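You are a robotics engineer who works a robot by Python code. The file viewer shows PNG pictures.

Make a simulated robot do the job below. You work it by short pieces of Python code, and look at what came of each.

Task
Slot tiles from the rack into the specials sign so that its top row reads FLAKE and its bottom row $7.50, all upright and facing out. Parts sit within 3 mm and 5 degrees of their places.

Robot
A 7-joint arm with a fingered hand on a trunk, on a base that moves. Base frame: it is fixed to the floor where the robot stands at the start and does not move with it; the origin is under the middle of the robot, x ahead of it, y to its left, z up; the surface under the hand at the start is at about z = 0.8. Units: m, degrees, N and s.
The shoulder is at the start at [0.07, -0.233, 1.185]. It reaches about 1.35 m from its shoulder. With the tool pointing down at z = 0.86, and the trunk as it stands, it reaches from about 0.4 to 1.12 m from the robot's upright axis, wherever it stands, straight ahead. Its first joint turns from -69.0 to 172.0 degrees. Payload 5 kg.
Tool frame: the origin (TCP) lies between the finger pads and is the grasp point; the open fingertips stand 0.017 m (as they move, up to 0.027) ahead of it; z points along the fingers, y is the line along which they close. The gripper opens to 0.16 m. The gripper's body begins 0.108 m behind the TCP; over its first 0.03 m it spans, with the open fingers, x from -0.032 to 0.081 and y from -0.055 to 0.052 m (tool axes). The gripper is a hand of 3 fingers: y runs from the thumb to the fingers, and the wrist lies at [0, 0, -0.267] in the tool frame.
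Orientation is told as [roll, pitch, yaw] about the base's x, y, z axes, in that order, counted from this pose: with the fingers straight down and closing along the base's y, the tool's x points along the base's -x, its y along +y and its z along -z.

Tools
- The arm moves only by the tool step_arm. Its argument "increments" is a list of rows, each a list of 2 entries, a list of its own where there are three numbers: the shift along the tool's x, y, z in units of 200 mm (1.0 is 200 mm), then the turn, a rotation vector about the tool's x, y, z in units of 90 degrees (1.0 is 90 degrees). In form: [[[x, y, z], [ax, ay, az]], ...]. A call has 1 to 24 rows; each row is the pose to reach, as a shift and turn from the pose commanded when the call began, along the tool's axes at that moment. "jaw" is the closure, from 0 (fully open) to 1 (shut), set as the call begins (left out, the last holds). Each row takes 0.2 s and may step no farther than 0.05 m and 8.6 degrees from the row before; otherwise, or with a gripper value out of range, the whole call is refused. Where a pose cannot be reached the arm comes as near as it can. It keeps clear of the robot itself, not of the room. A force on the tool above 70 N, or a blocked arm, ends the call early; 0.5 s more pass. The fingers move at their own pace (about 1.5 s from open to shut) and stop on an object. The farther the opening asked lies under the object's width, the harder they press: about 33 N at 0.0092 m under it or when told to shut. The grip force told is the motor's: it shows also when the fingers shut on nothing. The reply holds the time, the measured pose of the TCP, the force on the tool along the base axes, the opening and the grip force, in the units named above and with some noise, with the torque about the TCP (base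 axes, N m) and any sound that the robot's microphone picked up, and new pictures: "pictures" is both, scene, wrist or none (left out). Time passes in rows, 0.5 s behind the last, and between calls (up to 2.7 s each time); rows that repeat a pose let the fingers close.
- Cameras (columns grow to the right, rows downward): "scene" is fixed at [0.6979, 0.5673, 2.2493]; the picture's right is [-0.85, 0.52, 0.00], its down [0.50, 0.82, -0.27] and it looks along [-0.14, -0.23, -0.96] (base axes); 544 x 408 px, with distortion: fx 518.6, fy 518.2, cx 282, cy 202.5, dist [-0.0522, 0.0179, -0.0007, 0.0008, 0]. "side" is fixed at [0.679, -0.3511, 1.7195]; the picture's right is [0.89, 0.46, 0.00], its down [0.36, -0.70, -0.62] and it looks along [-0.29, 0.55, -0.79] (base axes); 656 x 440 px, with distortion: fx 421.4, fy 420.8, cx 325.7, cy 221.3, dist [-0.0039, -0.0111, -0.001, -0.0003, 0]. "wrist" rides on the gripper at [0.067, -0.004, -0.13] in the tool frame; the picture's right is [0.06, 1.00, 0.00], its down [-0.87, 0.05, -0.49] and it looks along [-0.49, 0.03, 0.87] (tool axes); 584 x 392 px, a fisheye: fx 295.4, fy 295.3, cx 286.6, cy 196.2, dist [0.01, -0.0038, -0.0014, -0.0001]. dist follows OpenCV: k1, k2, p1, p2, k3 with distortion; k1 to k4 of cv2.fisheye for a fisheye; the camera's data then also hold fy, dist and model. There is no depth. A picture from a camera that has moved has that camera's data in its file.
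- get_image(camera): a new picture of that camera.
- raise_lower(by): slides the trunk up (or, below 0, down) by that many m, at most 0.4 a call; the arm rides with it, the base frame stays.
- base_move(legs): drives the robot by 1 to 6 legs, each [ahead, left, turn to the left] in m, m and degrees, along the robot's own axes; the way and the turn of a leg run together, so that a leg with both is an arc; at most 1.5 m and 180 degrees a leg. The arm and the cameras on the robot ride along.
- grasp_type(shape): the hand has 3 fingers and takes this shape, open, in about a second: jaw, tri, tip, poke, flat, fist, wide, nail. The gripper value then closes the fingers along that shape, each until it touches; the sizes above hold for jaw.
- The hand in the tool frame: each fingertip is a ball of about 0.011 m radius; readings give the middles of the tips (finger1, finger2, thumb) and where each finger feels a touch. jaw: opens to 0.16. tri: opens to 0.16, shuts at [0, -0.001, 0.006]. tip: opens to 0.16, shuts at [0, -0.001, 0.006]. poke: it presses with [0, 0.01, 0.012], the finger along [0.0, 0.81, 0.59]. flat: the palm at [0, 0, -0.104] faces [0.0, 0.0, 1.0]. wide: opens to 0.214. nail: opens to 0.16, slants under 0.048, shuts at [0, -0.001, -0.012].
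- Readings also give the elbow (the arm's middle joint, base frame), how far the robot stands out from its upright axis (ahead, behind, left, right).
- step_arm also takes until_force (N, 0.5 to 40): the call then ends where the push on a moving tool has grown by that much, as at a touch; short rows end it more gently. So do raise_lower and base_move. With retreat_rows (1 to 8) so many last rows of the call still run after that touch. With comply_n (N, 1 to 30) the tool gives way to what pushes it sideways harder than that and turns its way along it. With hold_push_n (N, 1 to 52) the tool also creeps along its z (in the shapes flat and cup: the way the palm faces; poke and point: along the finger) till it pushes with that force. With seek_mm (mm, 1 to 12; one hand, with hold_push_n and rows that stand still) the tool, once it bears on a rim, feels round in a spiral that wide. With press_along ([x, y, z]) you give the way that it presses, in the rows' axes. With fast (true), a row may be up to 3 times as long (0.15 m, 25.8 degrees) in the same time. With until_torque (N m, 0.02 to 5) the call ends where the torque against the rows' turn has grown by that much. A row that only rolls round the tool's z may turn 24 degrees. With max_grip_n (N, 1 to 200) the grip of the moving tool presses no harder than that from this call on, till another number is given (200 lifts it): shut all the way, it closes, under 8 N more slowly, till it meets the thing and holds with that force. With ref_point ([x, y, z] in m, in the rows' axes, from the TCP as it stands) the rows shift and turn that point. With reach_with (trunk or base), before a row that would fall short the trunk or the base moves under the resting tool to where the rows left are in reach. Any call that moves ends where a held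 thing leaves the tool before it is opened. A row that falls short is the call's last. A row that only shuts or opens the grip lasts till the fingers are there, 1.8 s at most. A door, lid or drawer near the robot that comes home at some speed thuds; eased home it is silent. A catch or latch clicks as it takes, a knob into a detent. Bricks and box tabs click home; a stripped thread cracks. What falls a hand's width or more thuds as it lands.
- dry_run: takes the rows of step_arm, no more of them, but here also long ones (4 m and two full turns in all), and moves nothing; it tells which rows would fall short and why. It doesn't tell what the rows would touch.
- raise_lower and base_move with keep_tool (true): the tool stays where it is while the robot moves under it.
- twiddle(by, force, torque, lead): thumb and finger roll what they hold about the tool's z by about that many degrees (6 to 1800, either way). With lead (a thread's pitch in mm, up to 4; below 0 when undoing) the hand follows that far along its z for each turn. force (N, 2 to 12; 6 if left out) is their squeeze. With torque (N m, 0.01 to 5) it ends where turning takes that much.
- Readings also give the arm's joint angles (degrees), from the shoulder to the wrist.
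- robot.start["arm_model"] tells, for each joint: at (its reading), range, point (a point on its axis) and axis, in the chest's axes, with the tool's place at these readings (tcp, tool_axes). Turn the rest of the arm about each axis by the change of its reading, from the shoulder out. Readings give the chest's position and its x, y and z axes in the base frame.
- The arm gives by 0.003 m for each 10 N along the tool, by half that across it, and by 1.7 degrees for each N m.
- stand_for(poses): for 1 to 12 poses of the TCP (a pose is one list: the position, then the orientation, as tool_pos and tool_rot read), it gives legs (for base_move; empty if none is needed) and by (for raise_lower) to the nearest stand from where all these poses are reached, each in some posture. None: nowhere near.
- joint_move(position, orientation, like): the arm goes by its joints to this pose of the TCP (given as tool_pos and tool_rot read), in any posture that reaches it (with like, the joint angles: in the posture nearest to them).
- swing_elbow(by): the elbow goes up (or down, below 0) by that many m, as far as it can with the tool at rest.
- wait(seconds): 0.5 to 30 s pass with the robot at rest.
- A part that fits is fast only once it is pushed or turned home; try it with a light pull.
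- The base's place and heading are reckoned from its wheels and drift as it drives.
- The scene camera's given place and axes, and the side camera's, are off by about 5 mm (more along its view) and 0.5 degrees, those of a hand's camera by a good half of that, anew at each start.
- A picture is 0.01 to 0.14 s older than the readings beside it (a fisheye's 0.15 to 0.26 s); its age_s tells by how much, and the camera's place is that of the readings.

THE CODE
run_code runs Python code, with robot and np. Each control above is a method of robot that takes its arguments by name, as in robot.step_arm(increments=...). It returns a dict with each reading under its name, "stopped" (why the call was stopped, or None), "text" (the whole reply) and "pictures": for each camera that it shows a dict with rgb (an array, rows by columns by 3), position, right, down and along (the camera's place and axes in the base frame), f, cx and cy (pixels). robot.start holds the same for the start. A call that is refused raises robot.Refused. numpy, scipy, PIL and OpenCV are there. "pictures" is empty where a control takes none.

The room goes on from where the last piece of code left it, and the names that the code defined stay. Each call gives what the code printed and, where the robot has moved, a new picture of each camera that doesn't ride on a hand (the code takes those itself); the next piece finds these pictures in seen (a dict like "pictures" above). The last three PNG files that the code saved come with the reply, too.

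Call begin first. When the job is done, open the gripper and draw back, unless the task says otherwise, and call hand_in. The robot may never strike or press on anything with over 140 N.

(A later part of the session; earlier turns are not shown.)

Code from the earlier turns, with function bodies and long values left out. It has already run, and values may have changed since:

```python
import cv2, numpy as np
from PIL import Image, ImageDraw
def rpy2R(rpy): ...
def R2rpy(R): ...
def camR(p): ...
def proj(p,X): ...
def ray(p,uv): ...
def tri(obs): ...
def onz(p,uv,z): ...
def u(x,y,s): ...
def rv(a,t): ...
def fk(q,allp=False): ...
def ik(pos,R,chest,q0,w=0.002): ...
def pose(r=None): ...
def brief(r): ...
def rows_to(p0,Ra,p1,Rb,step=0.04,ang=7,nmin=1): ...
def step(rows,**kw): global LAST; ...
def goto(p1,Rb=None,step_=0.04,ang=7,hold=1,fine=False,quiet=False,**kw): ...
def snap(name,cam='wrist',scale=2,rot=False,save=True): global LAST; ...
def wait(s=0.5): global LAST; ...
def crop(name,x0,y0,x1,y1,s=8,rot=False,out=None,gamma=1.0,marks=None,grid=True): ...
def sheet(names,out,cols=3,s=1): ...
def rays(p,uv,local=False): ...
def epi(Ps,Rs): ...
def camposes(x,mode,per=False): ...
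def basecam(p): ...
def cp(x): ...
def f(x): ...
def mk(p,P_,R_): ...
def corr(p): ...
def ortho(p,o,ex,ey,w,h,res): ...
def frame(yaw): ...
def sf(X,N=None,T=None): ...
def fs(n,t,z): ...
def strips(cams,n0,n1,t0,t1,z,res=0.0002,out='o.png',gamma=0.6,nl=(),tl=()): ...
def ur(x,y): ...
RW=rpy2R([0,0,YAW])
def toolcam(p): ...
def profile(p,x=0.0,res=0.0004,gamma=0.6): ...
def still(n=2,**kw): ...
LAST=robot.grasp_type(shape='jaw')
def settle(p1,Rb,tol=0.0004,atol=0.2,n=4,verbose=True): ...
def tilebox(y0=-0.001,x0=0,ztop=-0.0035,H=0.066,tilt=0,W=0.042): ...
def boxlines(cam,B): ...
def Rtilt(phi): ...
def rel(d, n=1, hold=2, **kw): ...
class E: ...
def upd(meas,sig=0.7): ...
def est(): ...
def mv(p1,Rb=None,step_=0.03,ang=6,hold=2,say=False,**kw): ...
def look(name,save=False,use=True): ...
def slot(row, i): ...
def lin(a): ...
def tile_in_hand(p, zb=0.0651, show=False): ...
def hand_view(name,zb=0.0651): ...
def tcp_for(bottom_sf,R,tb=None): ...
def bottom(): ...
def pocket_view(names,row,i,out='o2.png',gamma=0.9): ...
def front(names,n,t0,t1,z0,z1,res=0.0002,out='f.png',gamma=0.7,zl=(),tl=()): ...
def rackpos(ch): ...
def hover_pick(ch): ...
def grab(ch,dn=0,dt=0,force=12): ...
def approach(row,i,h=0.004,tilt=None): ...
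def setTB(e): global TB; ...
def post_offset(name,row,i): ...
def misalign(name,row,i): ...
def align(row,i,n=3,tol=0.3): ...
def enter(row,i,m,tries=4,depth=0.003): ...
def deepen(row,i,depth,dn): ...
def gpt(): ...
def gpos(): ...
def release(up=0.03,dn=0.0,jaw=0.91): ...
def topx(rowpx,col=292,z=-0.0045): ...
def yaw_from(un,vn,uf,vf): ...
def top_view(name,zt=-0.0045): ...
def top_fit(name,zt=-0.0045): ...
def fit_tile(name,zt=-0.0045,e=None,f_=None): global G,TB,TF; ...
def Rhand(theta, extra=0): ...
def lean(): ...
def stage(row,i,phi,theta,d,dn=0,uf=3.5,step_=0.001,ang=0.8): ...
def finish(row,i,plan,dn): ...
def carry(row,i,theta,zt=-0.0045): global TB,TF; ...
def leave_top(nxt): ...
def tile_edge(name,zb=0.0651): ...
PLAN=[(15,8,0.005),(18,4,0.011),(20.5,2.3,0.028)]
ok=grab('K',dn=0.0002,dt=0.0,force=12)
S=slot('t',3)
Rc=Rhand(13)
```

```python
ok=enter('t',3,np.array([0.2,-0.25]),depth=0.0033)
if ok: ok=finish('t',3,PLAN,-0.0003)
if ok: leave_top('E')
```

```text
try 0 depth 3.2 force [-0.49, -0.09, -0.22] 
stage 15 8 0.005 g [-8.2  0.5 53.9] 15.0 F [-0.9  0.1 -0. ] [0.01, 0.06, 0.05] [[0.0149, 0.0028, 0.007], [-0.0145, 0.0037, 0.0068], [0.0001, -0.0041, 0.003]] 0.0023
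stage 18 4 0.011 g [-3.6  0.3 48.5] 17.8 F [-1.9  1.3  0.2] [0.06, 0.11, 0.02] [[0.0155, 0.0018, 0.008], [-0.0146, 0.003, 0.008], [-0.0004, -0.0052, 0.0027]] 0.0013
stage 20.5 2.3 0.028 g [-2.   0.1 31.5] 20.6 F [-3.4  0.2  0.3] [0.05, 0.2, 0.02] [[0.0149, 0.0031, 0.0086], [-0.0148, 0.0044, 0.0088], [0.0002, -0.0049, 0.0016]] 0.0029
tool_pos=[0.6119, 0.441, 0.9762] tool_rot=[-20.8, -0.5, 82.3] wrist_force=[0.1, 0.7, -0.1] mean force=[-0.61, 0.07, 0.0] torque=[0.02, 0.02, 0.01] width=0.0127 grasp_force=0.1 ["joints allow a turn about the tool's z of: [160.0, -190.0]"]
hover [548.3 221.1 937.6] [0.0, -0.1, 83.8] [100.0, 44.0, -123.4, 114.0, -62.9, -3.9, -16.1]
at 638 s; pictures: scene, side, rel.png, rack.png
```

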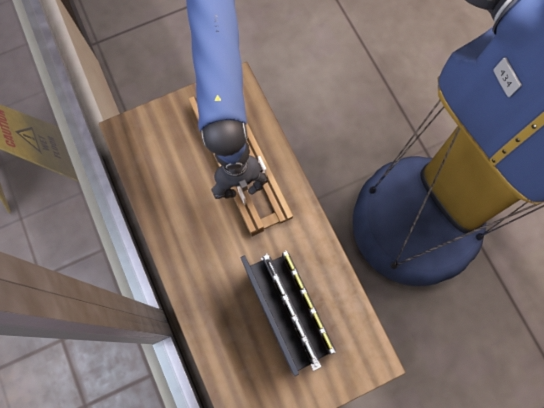

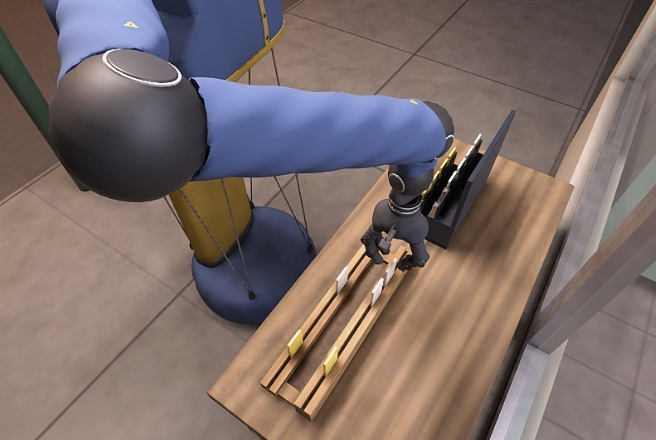

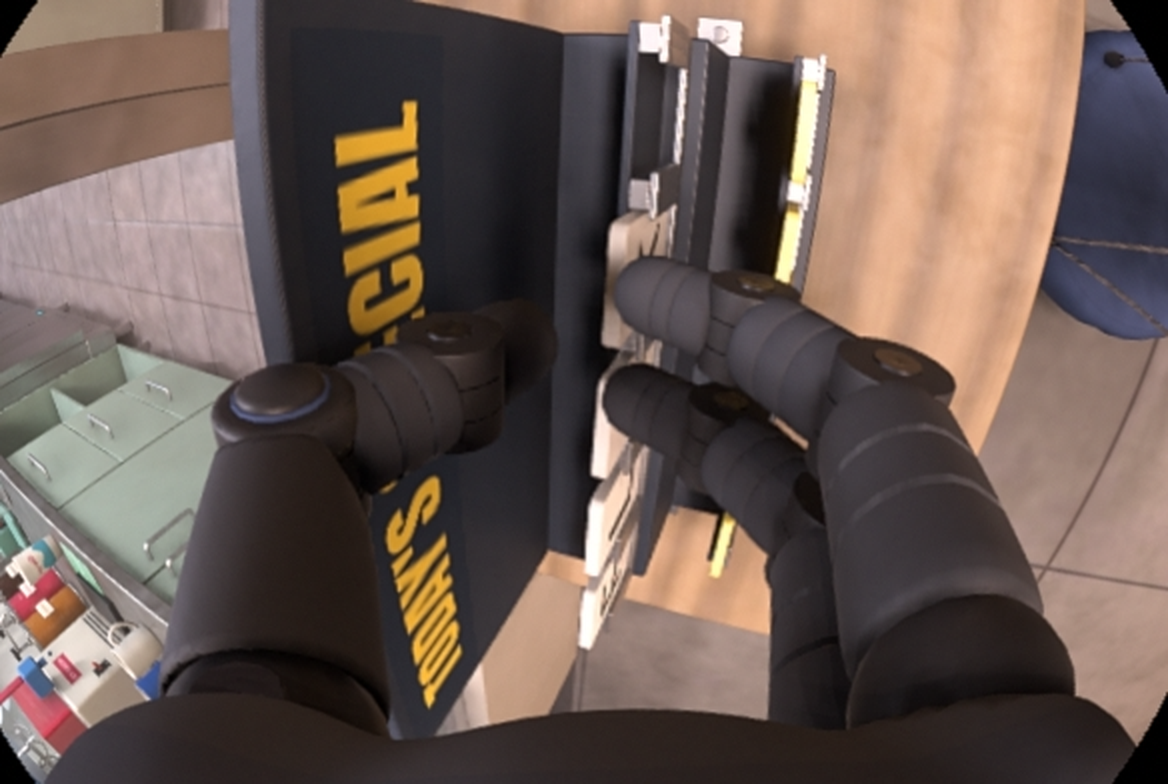

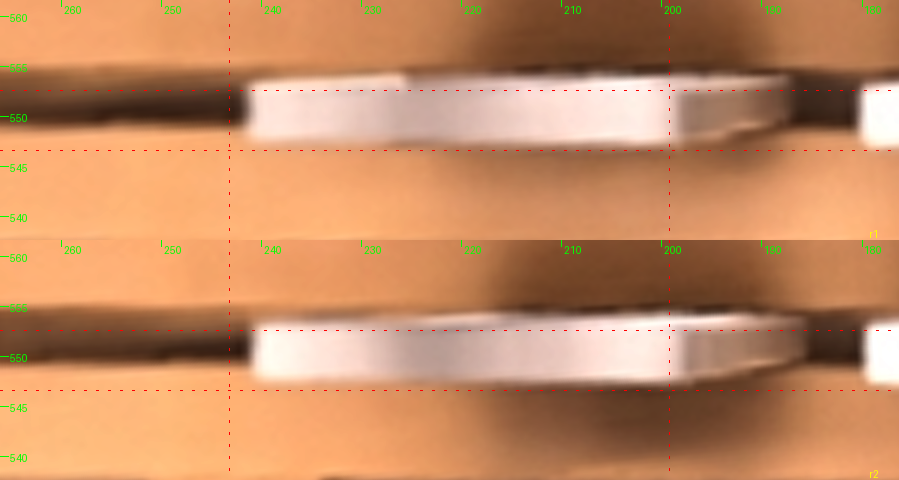

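```python
ok=grab('E',dn=0.0007,dt=-0.001,force=12);print(ok)
if ok and carry('t',4,13,-0.0038):
    approach('t',4);m=align('t',4,tol=0.45)
```

```text
grip at [549.2 220.  911.7]
tool_pos=[0.5689, 0.1608, 0.913] tool_rot=[0.0, -0.1, 83.8] wrist_force=[0.2, 0.2, -0.3] mean force=[-0.01, -0.03, 0.22] torque=[0.0, 0.03, 0.0] width=0.0032 grasp_force=11.8 ['touch: [[0.0147, 0.003, 0.0063], [-0.0152, 0.0032, 0.0062], [0.0002, -0.0028, 0.0062]]', "joints allow a turn about the tool's z of: [190.0, -160.0]"]
True
top {'yaw': -0.0, 'y': 0.37, 'xn': 21.5, 'rms': 0.07} edge [20.6  -2.49] rotvec [ 2.7 -0.3  0. ] TB [-1.4 -2.9 65.7] G [-1.1 -0.1  5.5]
top {'yaw': -0.13, 'y': 0.11, 'xn': 21.5, 'rms': 0.04} edge [20.7  -2.17] rotvec [ 2.2 -0.2 -0.1] TB [-1.3 -2.6 65.7] G [-1.  -0.2  5.5]
[-10.4, 0.1, 83.6] 10.4 [[0.0152, 0.0108, 0.0056], [-0.0158, 0.0103, 0.0063], [0.0003, -0.012, 0.0046]]
bottom-slot [-0.28 -0.39  3.36] [-0.33, 0.07, -0.17]
misalign [-0.53 -1.24  3.36] post [ 0.25  0.85 10.1   7.3 ]
misalign [0.14 0.33 3.32] post [ 0.15  0.45 10.3   7.3 ]
at 661 s; pictures: scene, side, hand.png, o2.png
```

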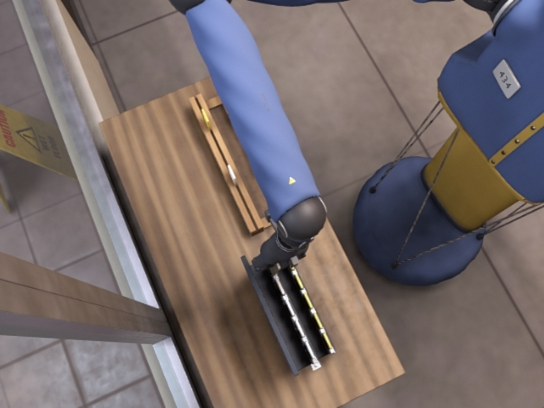

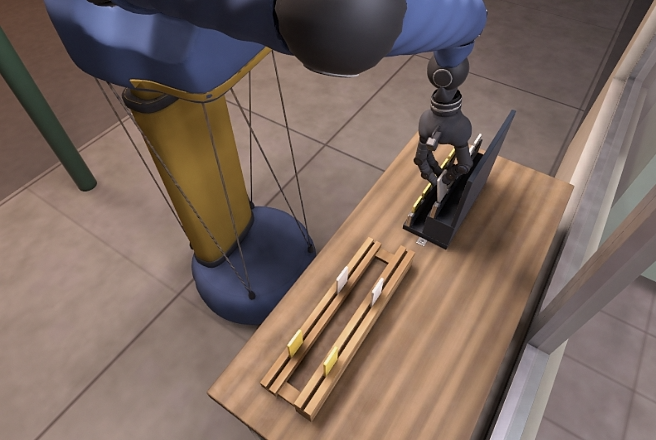

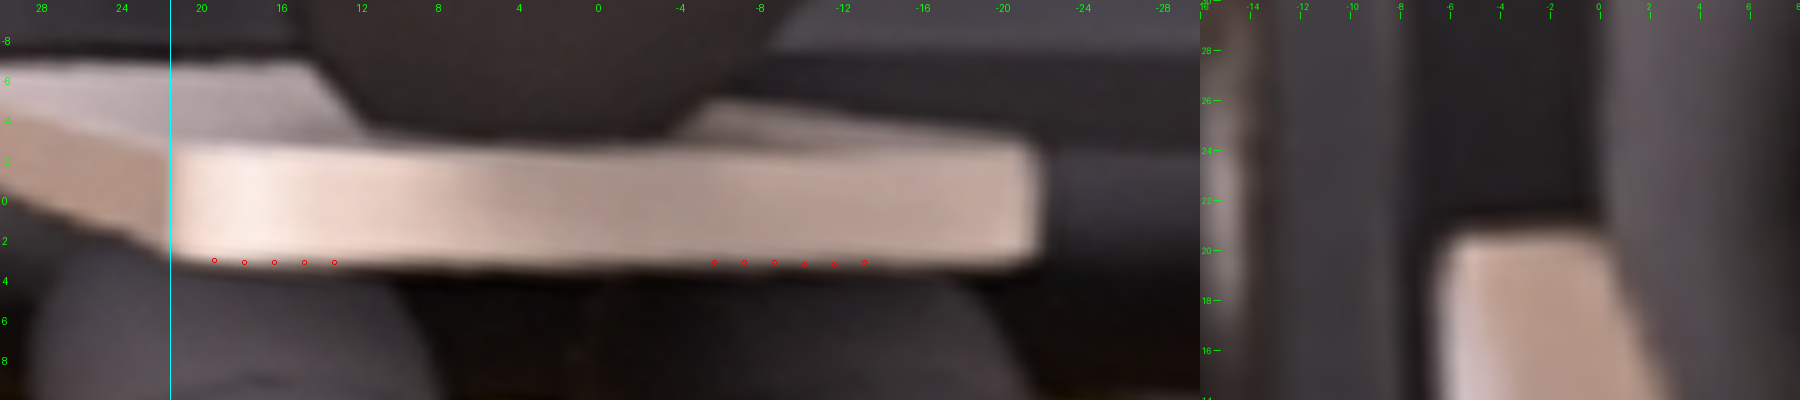

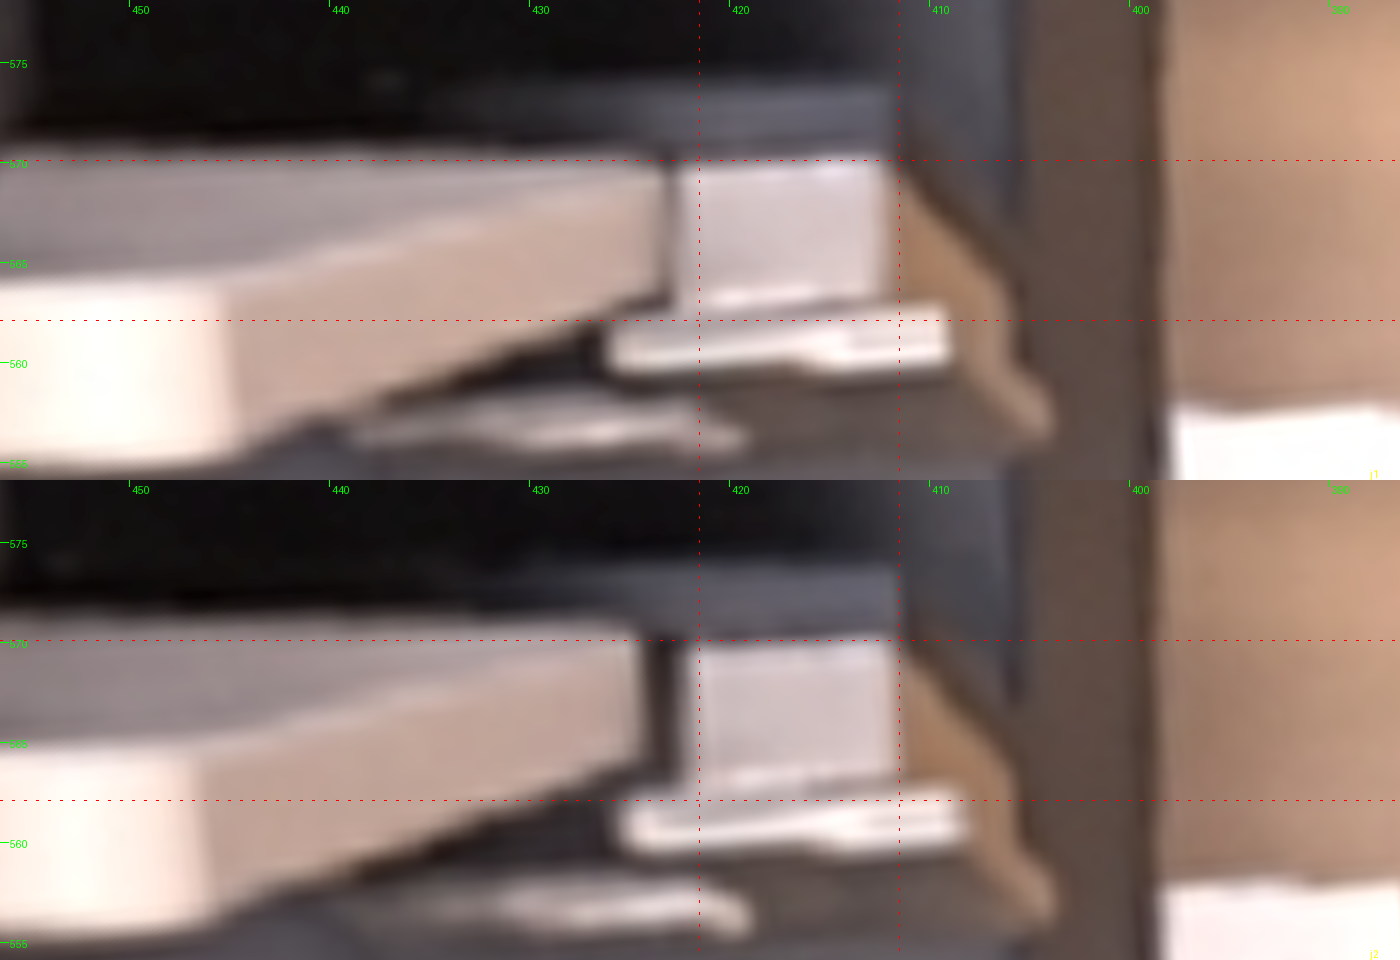

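```python
ok=enter('t',4,np.array([0.45,0.3]),depth=0.0033)
if ok: ok=finish('t',4,PLAN,0.0)
if ok: ok=release(jaw=0.92)
if ok:
    mv(fs(0.52,est()[1]/1000,1.06),hold=0,until_force=6)
    mv(fs(0.47,0.55,1.06),RW,hold=0)
    mv(fs(0.46,0.56,1.05),rpy2R([0,0,-6.2]),hold=0)
    mv(fs(0.47,0.56,0.99),rpy2R([0,-20,-6.2]),hold=5,jaw=0.0,say=True);print(LAST['joint angles'])
    wait(1);look('z1');snap('z1',rot=True)
```

```text
try 0 depth 3.0 force [-0.41, -0.06, -0.49] 
stage 15 8 0.005 g [-7.7  0.3 54.7] 14.6 F [-0.9  0.2  0.2] [-0.04, 0.04, 0.01] [[0.015, 0.0035, 0.0074], [-0.0161, 0.0029, 0.0071], [-0.0002, -0.0041, 0.0041]] 0.0023
stage 18 4 0.011 g [-3.3 -0.  49.1] 17.6 F [-1.6 -0.1 -0.1] [0.0, 0.11, 0.06] [[0.0149, 0.0025, 0.0078], [-0.0153, 0.0032, 0.0084], [0.0002, -0.0043, 0.0023]] 0.0022
stage 20.5 2.3 0.028 g [-1.7  0.2 32.3] 21.0 F [-2.2 -0.   0.5] [0.05, 0.12, 0.0] [[0.0148, 0.0039, 0.0076], [-0.0157, 0.0034, 0.0092], [-0.0005, -0.0044, 0.0016]] 0.0029
tool_pos=[0.6051, 0.3822, 0.9775] tool_rot=[-21.0, 0.0, 83.7] wrist_force=[0.7, 0.3, -0.7] mean force=[-0.51, 0.05, 0.18] torque=[-0.02, 0.05, 0.02] width=0.0131 grasp_force=0.1 ["joints allow a turn about the tool's z of: [160.0, -190.0]"]
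est [471.2 560.  989. ] tool_pos=[0.5276, 0.5076, 0.9887] tool_rot=[0.0, -19.8, -5.8] wrist_force=[-0.7, 0.4, -0.4] mean force=[-0.15, 0.19, 0.0] torque=[-0.01, -0.01, 0.0] width=0.1588 grasp_force=0.0 ["joints allow a turn about the tool's z of: [50.0, -300.0]"]
[102.3, 5.3, -117.3, 118.6, -70.7, -19.0, 118.1]
at 690 s; pictures: scene, side, rel.png, z1.png
```

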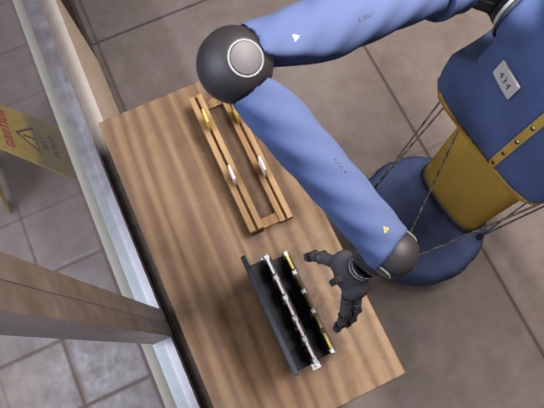

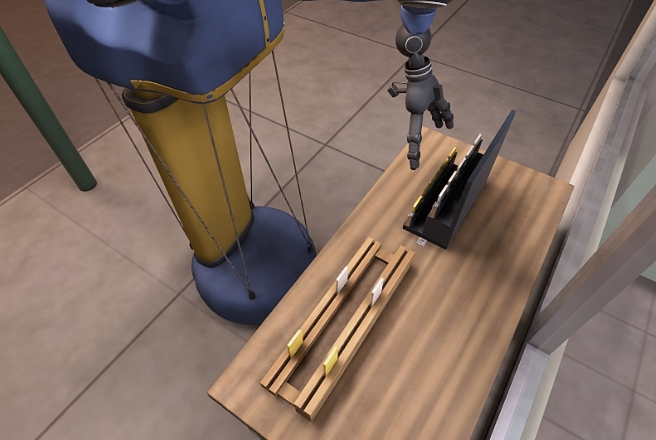

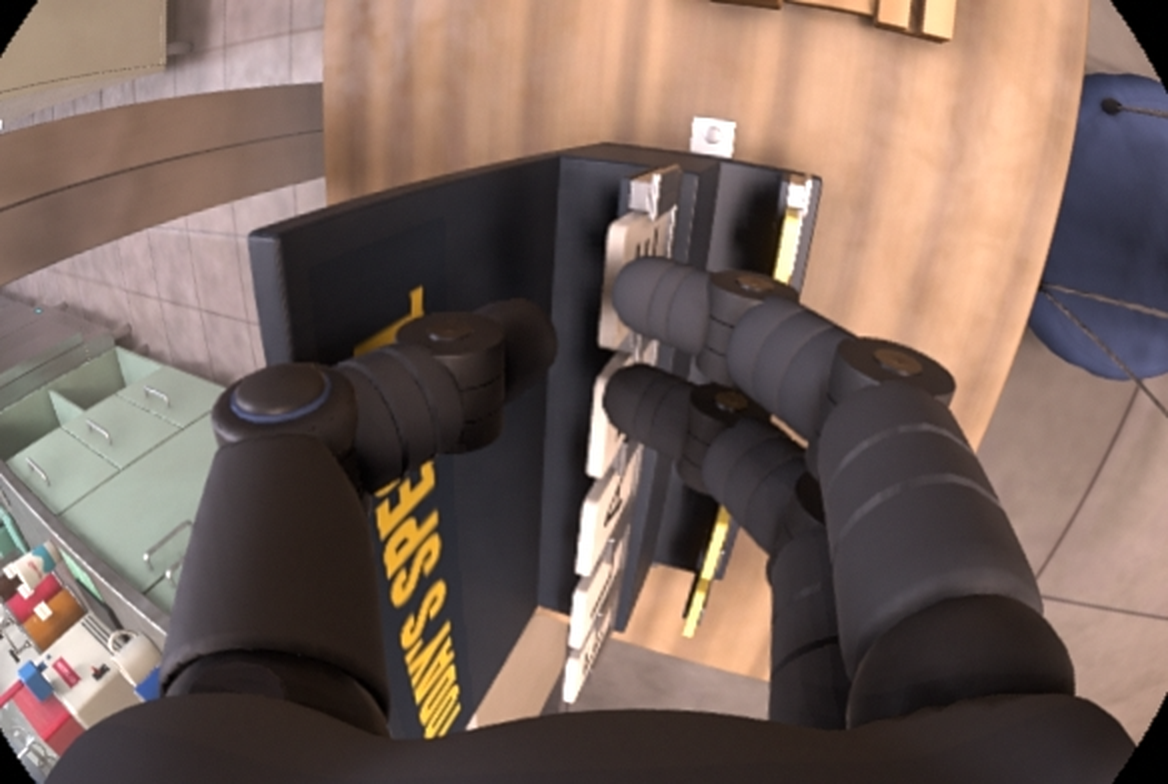

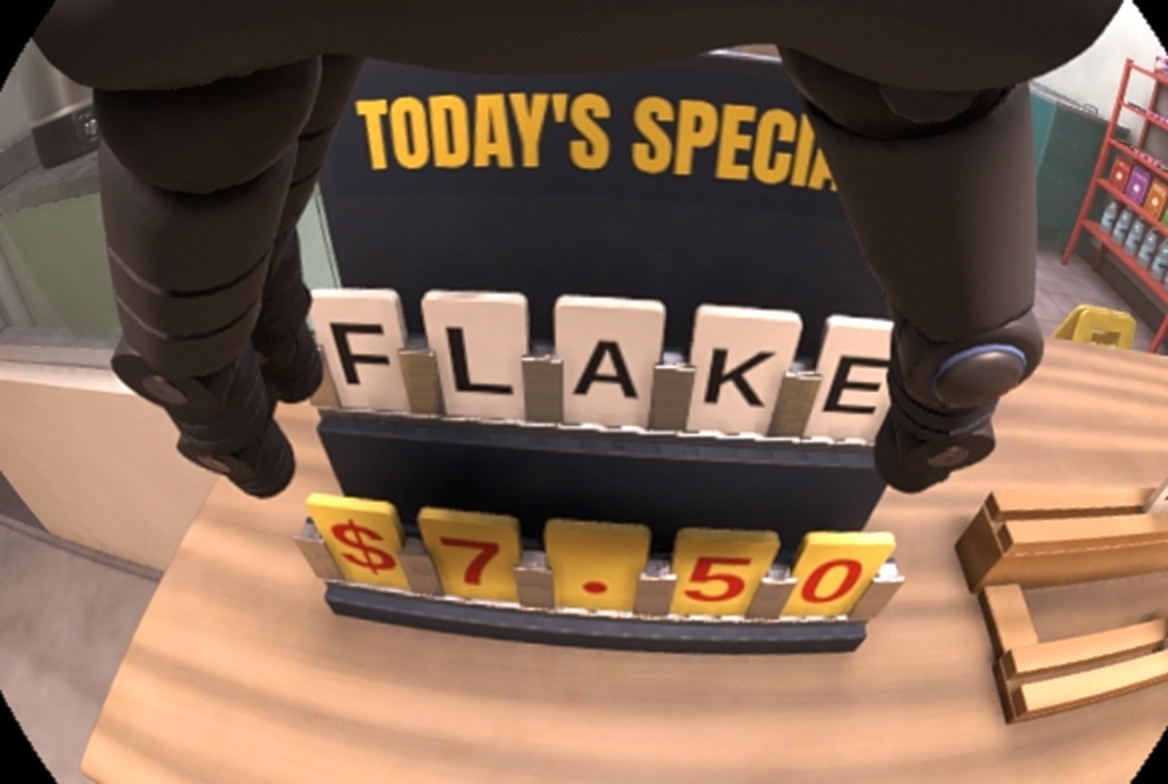

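```python
mv(fs(0.445,0.555,1.0),rpy2R([0,-22,-6.2]),hold=5,say=True);wait(1);look('z2')
front(['z1','z2'],0.5635,0.40,0.715,0.885,0.985,res=0.0002,out='f1.png',zl=(0.967,0.897),tl=[slot('t',i)[1] for i in range(5)],gamma=0.9)
front(['z1','z2'],0.5085,0.40,0.715,0.81,0.91,res=0.0002,out='f2.png',zl=(0.892,0.822),tl=[slot('t',i)[1] for i in range(5)],gamma=0.9)
```

```text
est [444.7 553.9 999.8] tool_pos=[0.4996, 0.5028, 0.9995] tool_rot=[0.2, -22.1, -6.3] wrist_force=[0.5, -0.7, -0.4] mean force=[-0.27, -0.21, 0.08] torque=[0.01, 0.0, -0.01] width=0.1588 grasp_force=0.1 ["joints allow a turn about the tool's z of: [40.0, -300.0]"]
at 692 s; pictures: scene, side, f1.png, f2.png
```

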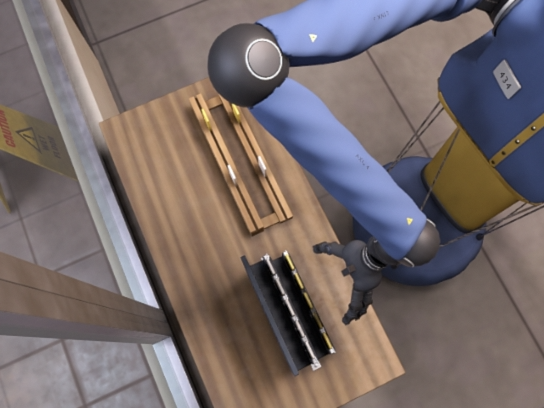

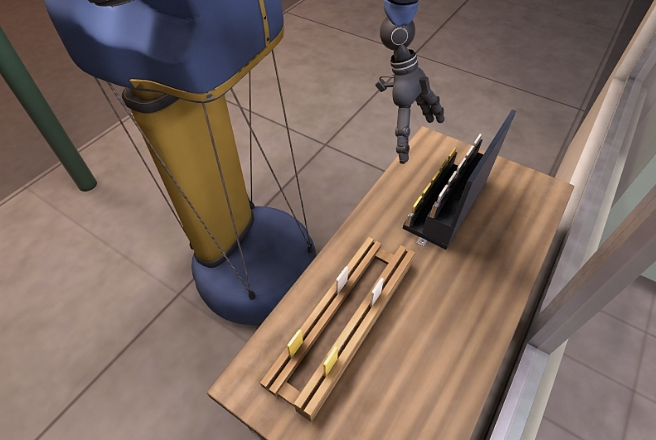

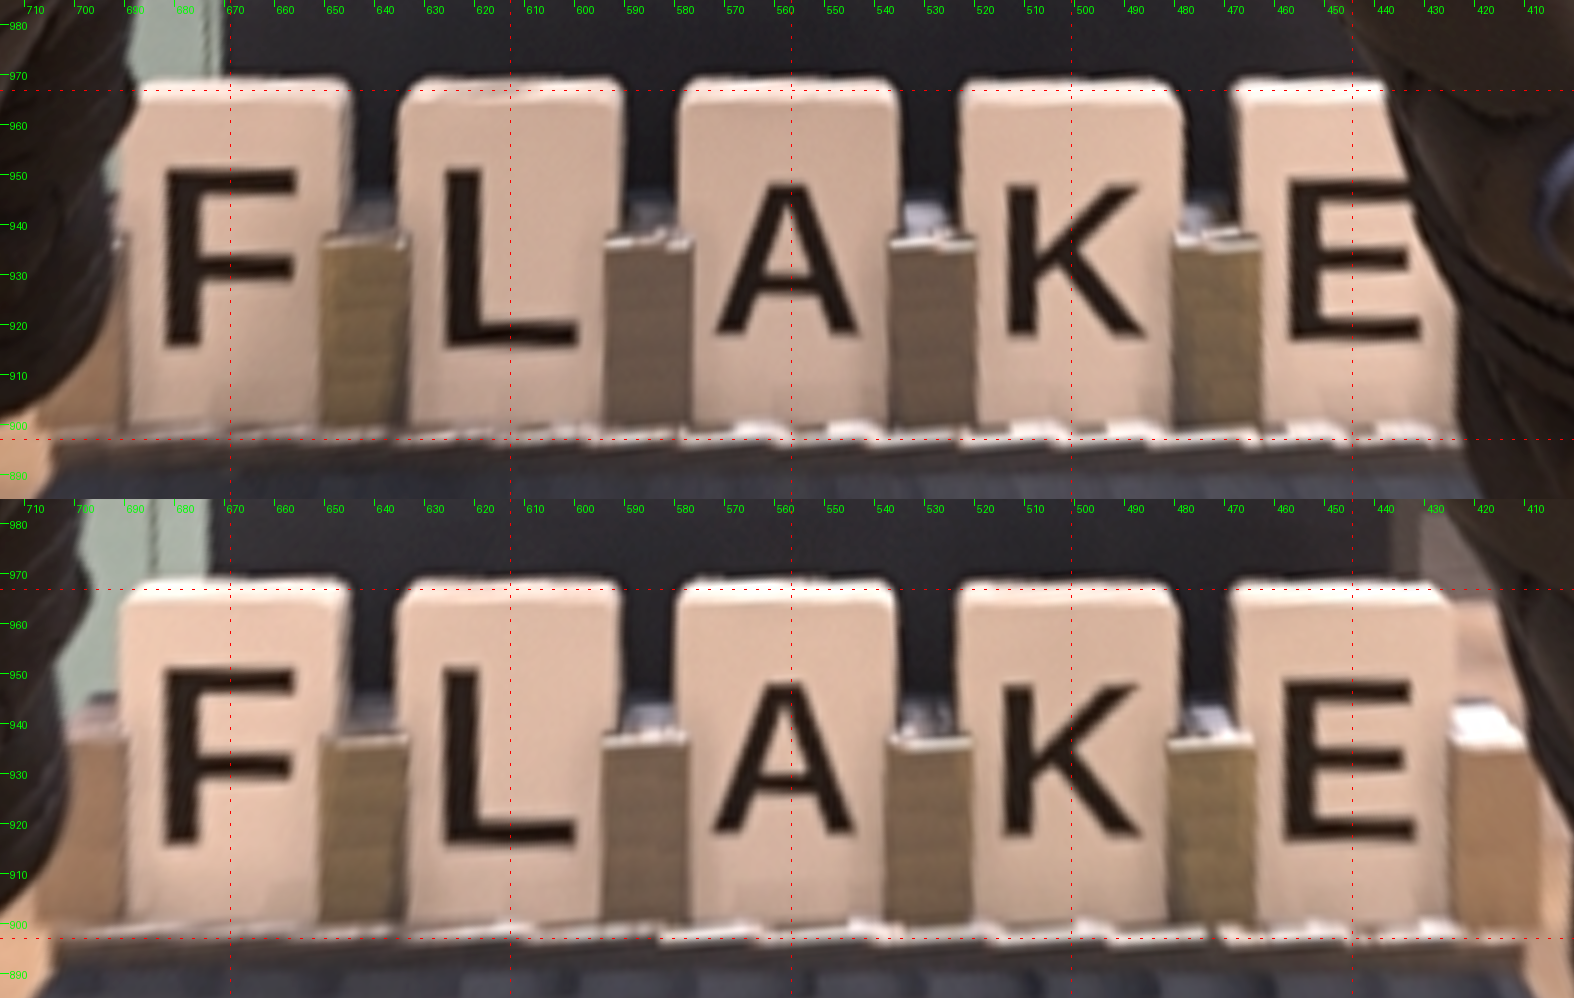

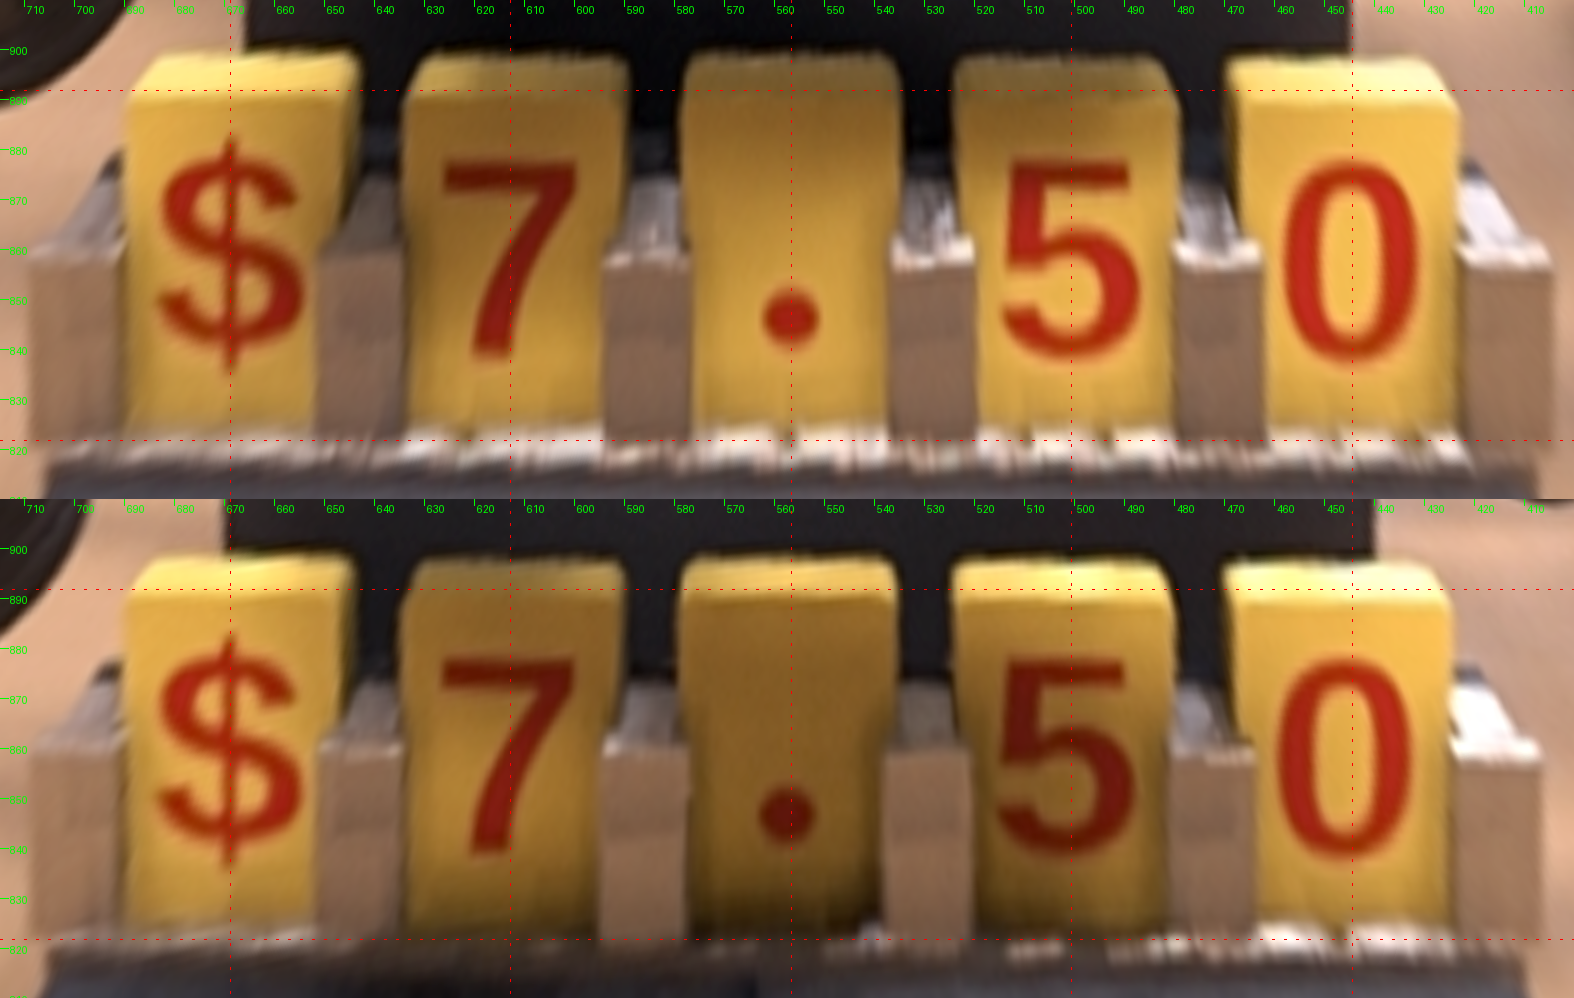

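```python
mv(fs(0.43,0.50,1.20),rpy2R([0,0,-6.2]),hold=4,say=True);wait(2);snap('end',rot=True);
```

```text
est [ 427.8  501.5 1201.4] tool_pos=[0.4777, 0.4542, 1.2015] tool_rot=[-0.2, -0.1, -6.4] wrist_force=[-0.1, 0.3, -0.8] mean force=[-0.19, 0.09, 0.15] torque=[-0.01, 0.05, 0.01] width=0.1588 grasp_force=0.1 ["joints allow a turn about the tool's z of: [60.0, -290.0]"]
at 697 s; pictures: scene, side, end.png
```

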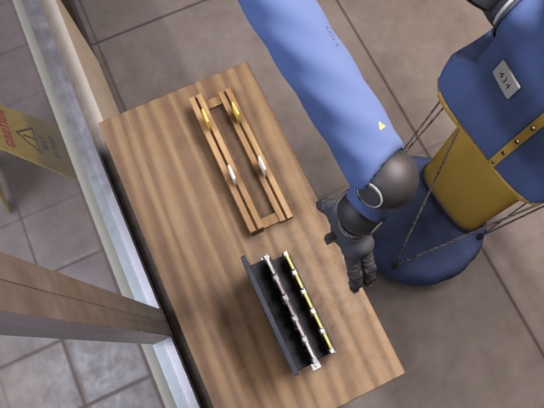

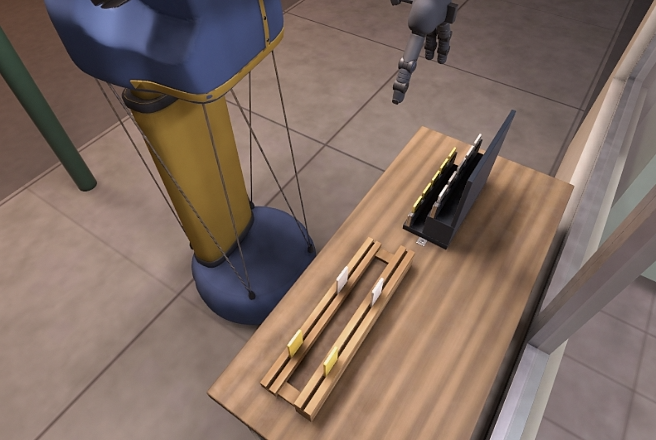

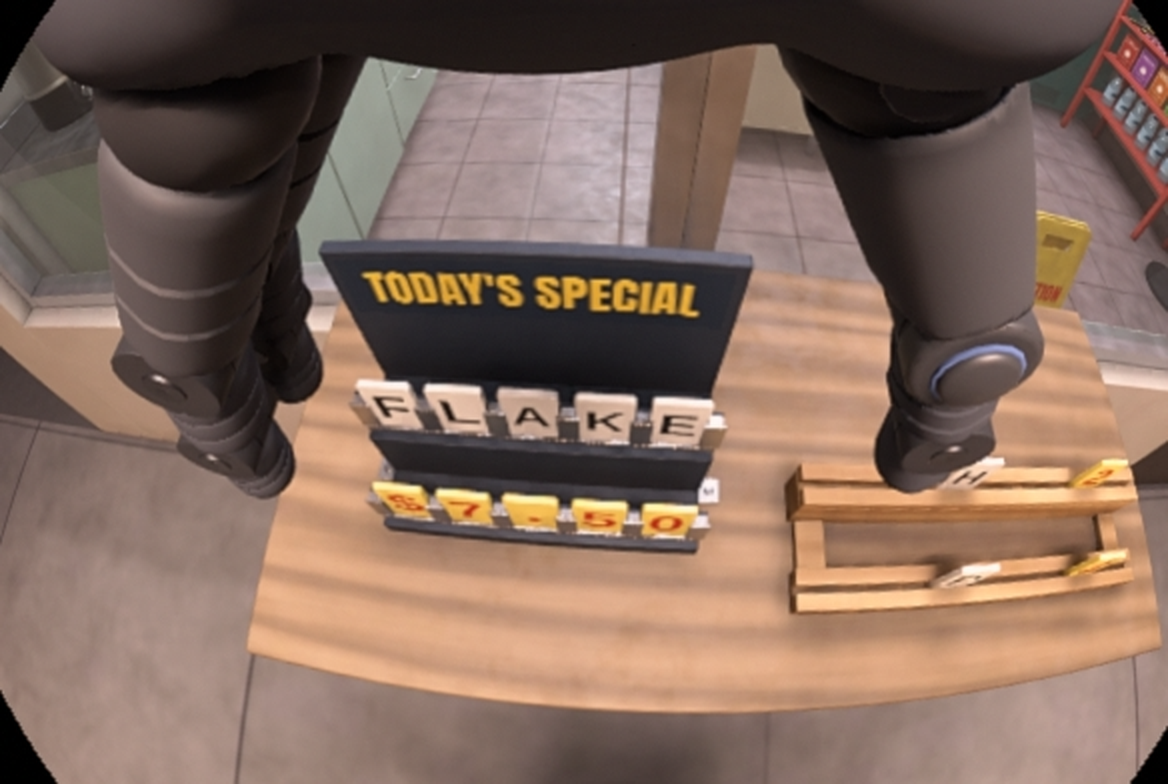

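Request:
hand_in()

```text
Handed in.
```

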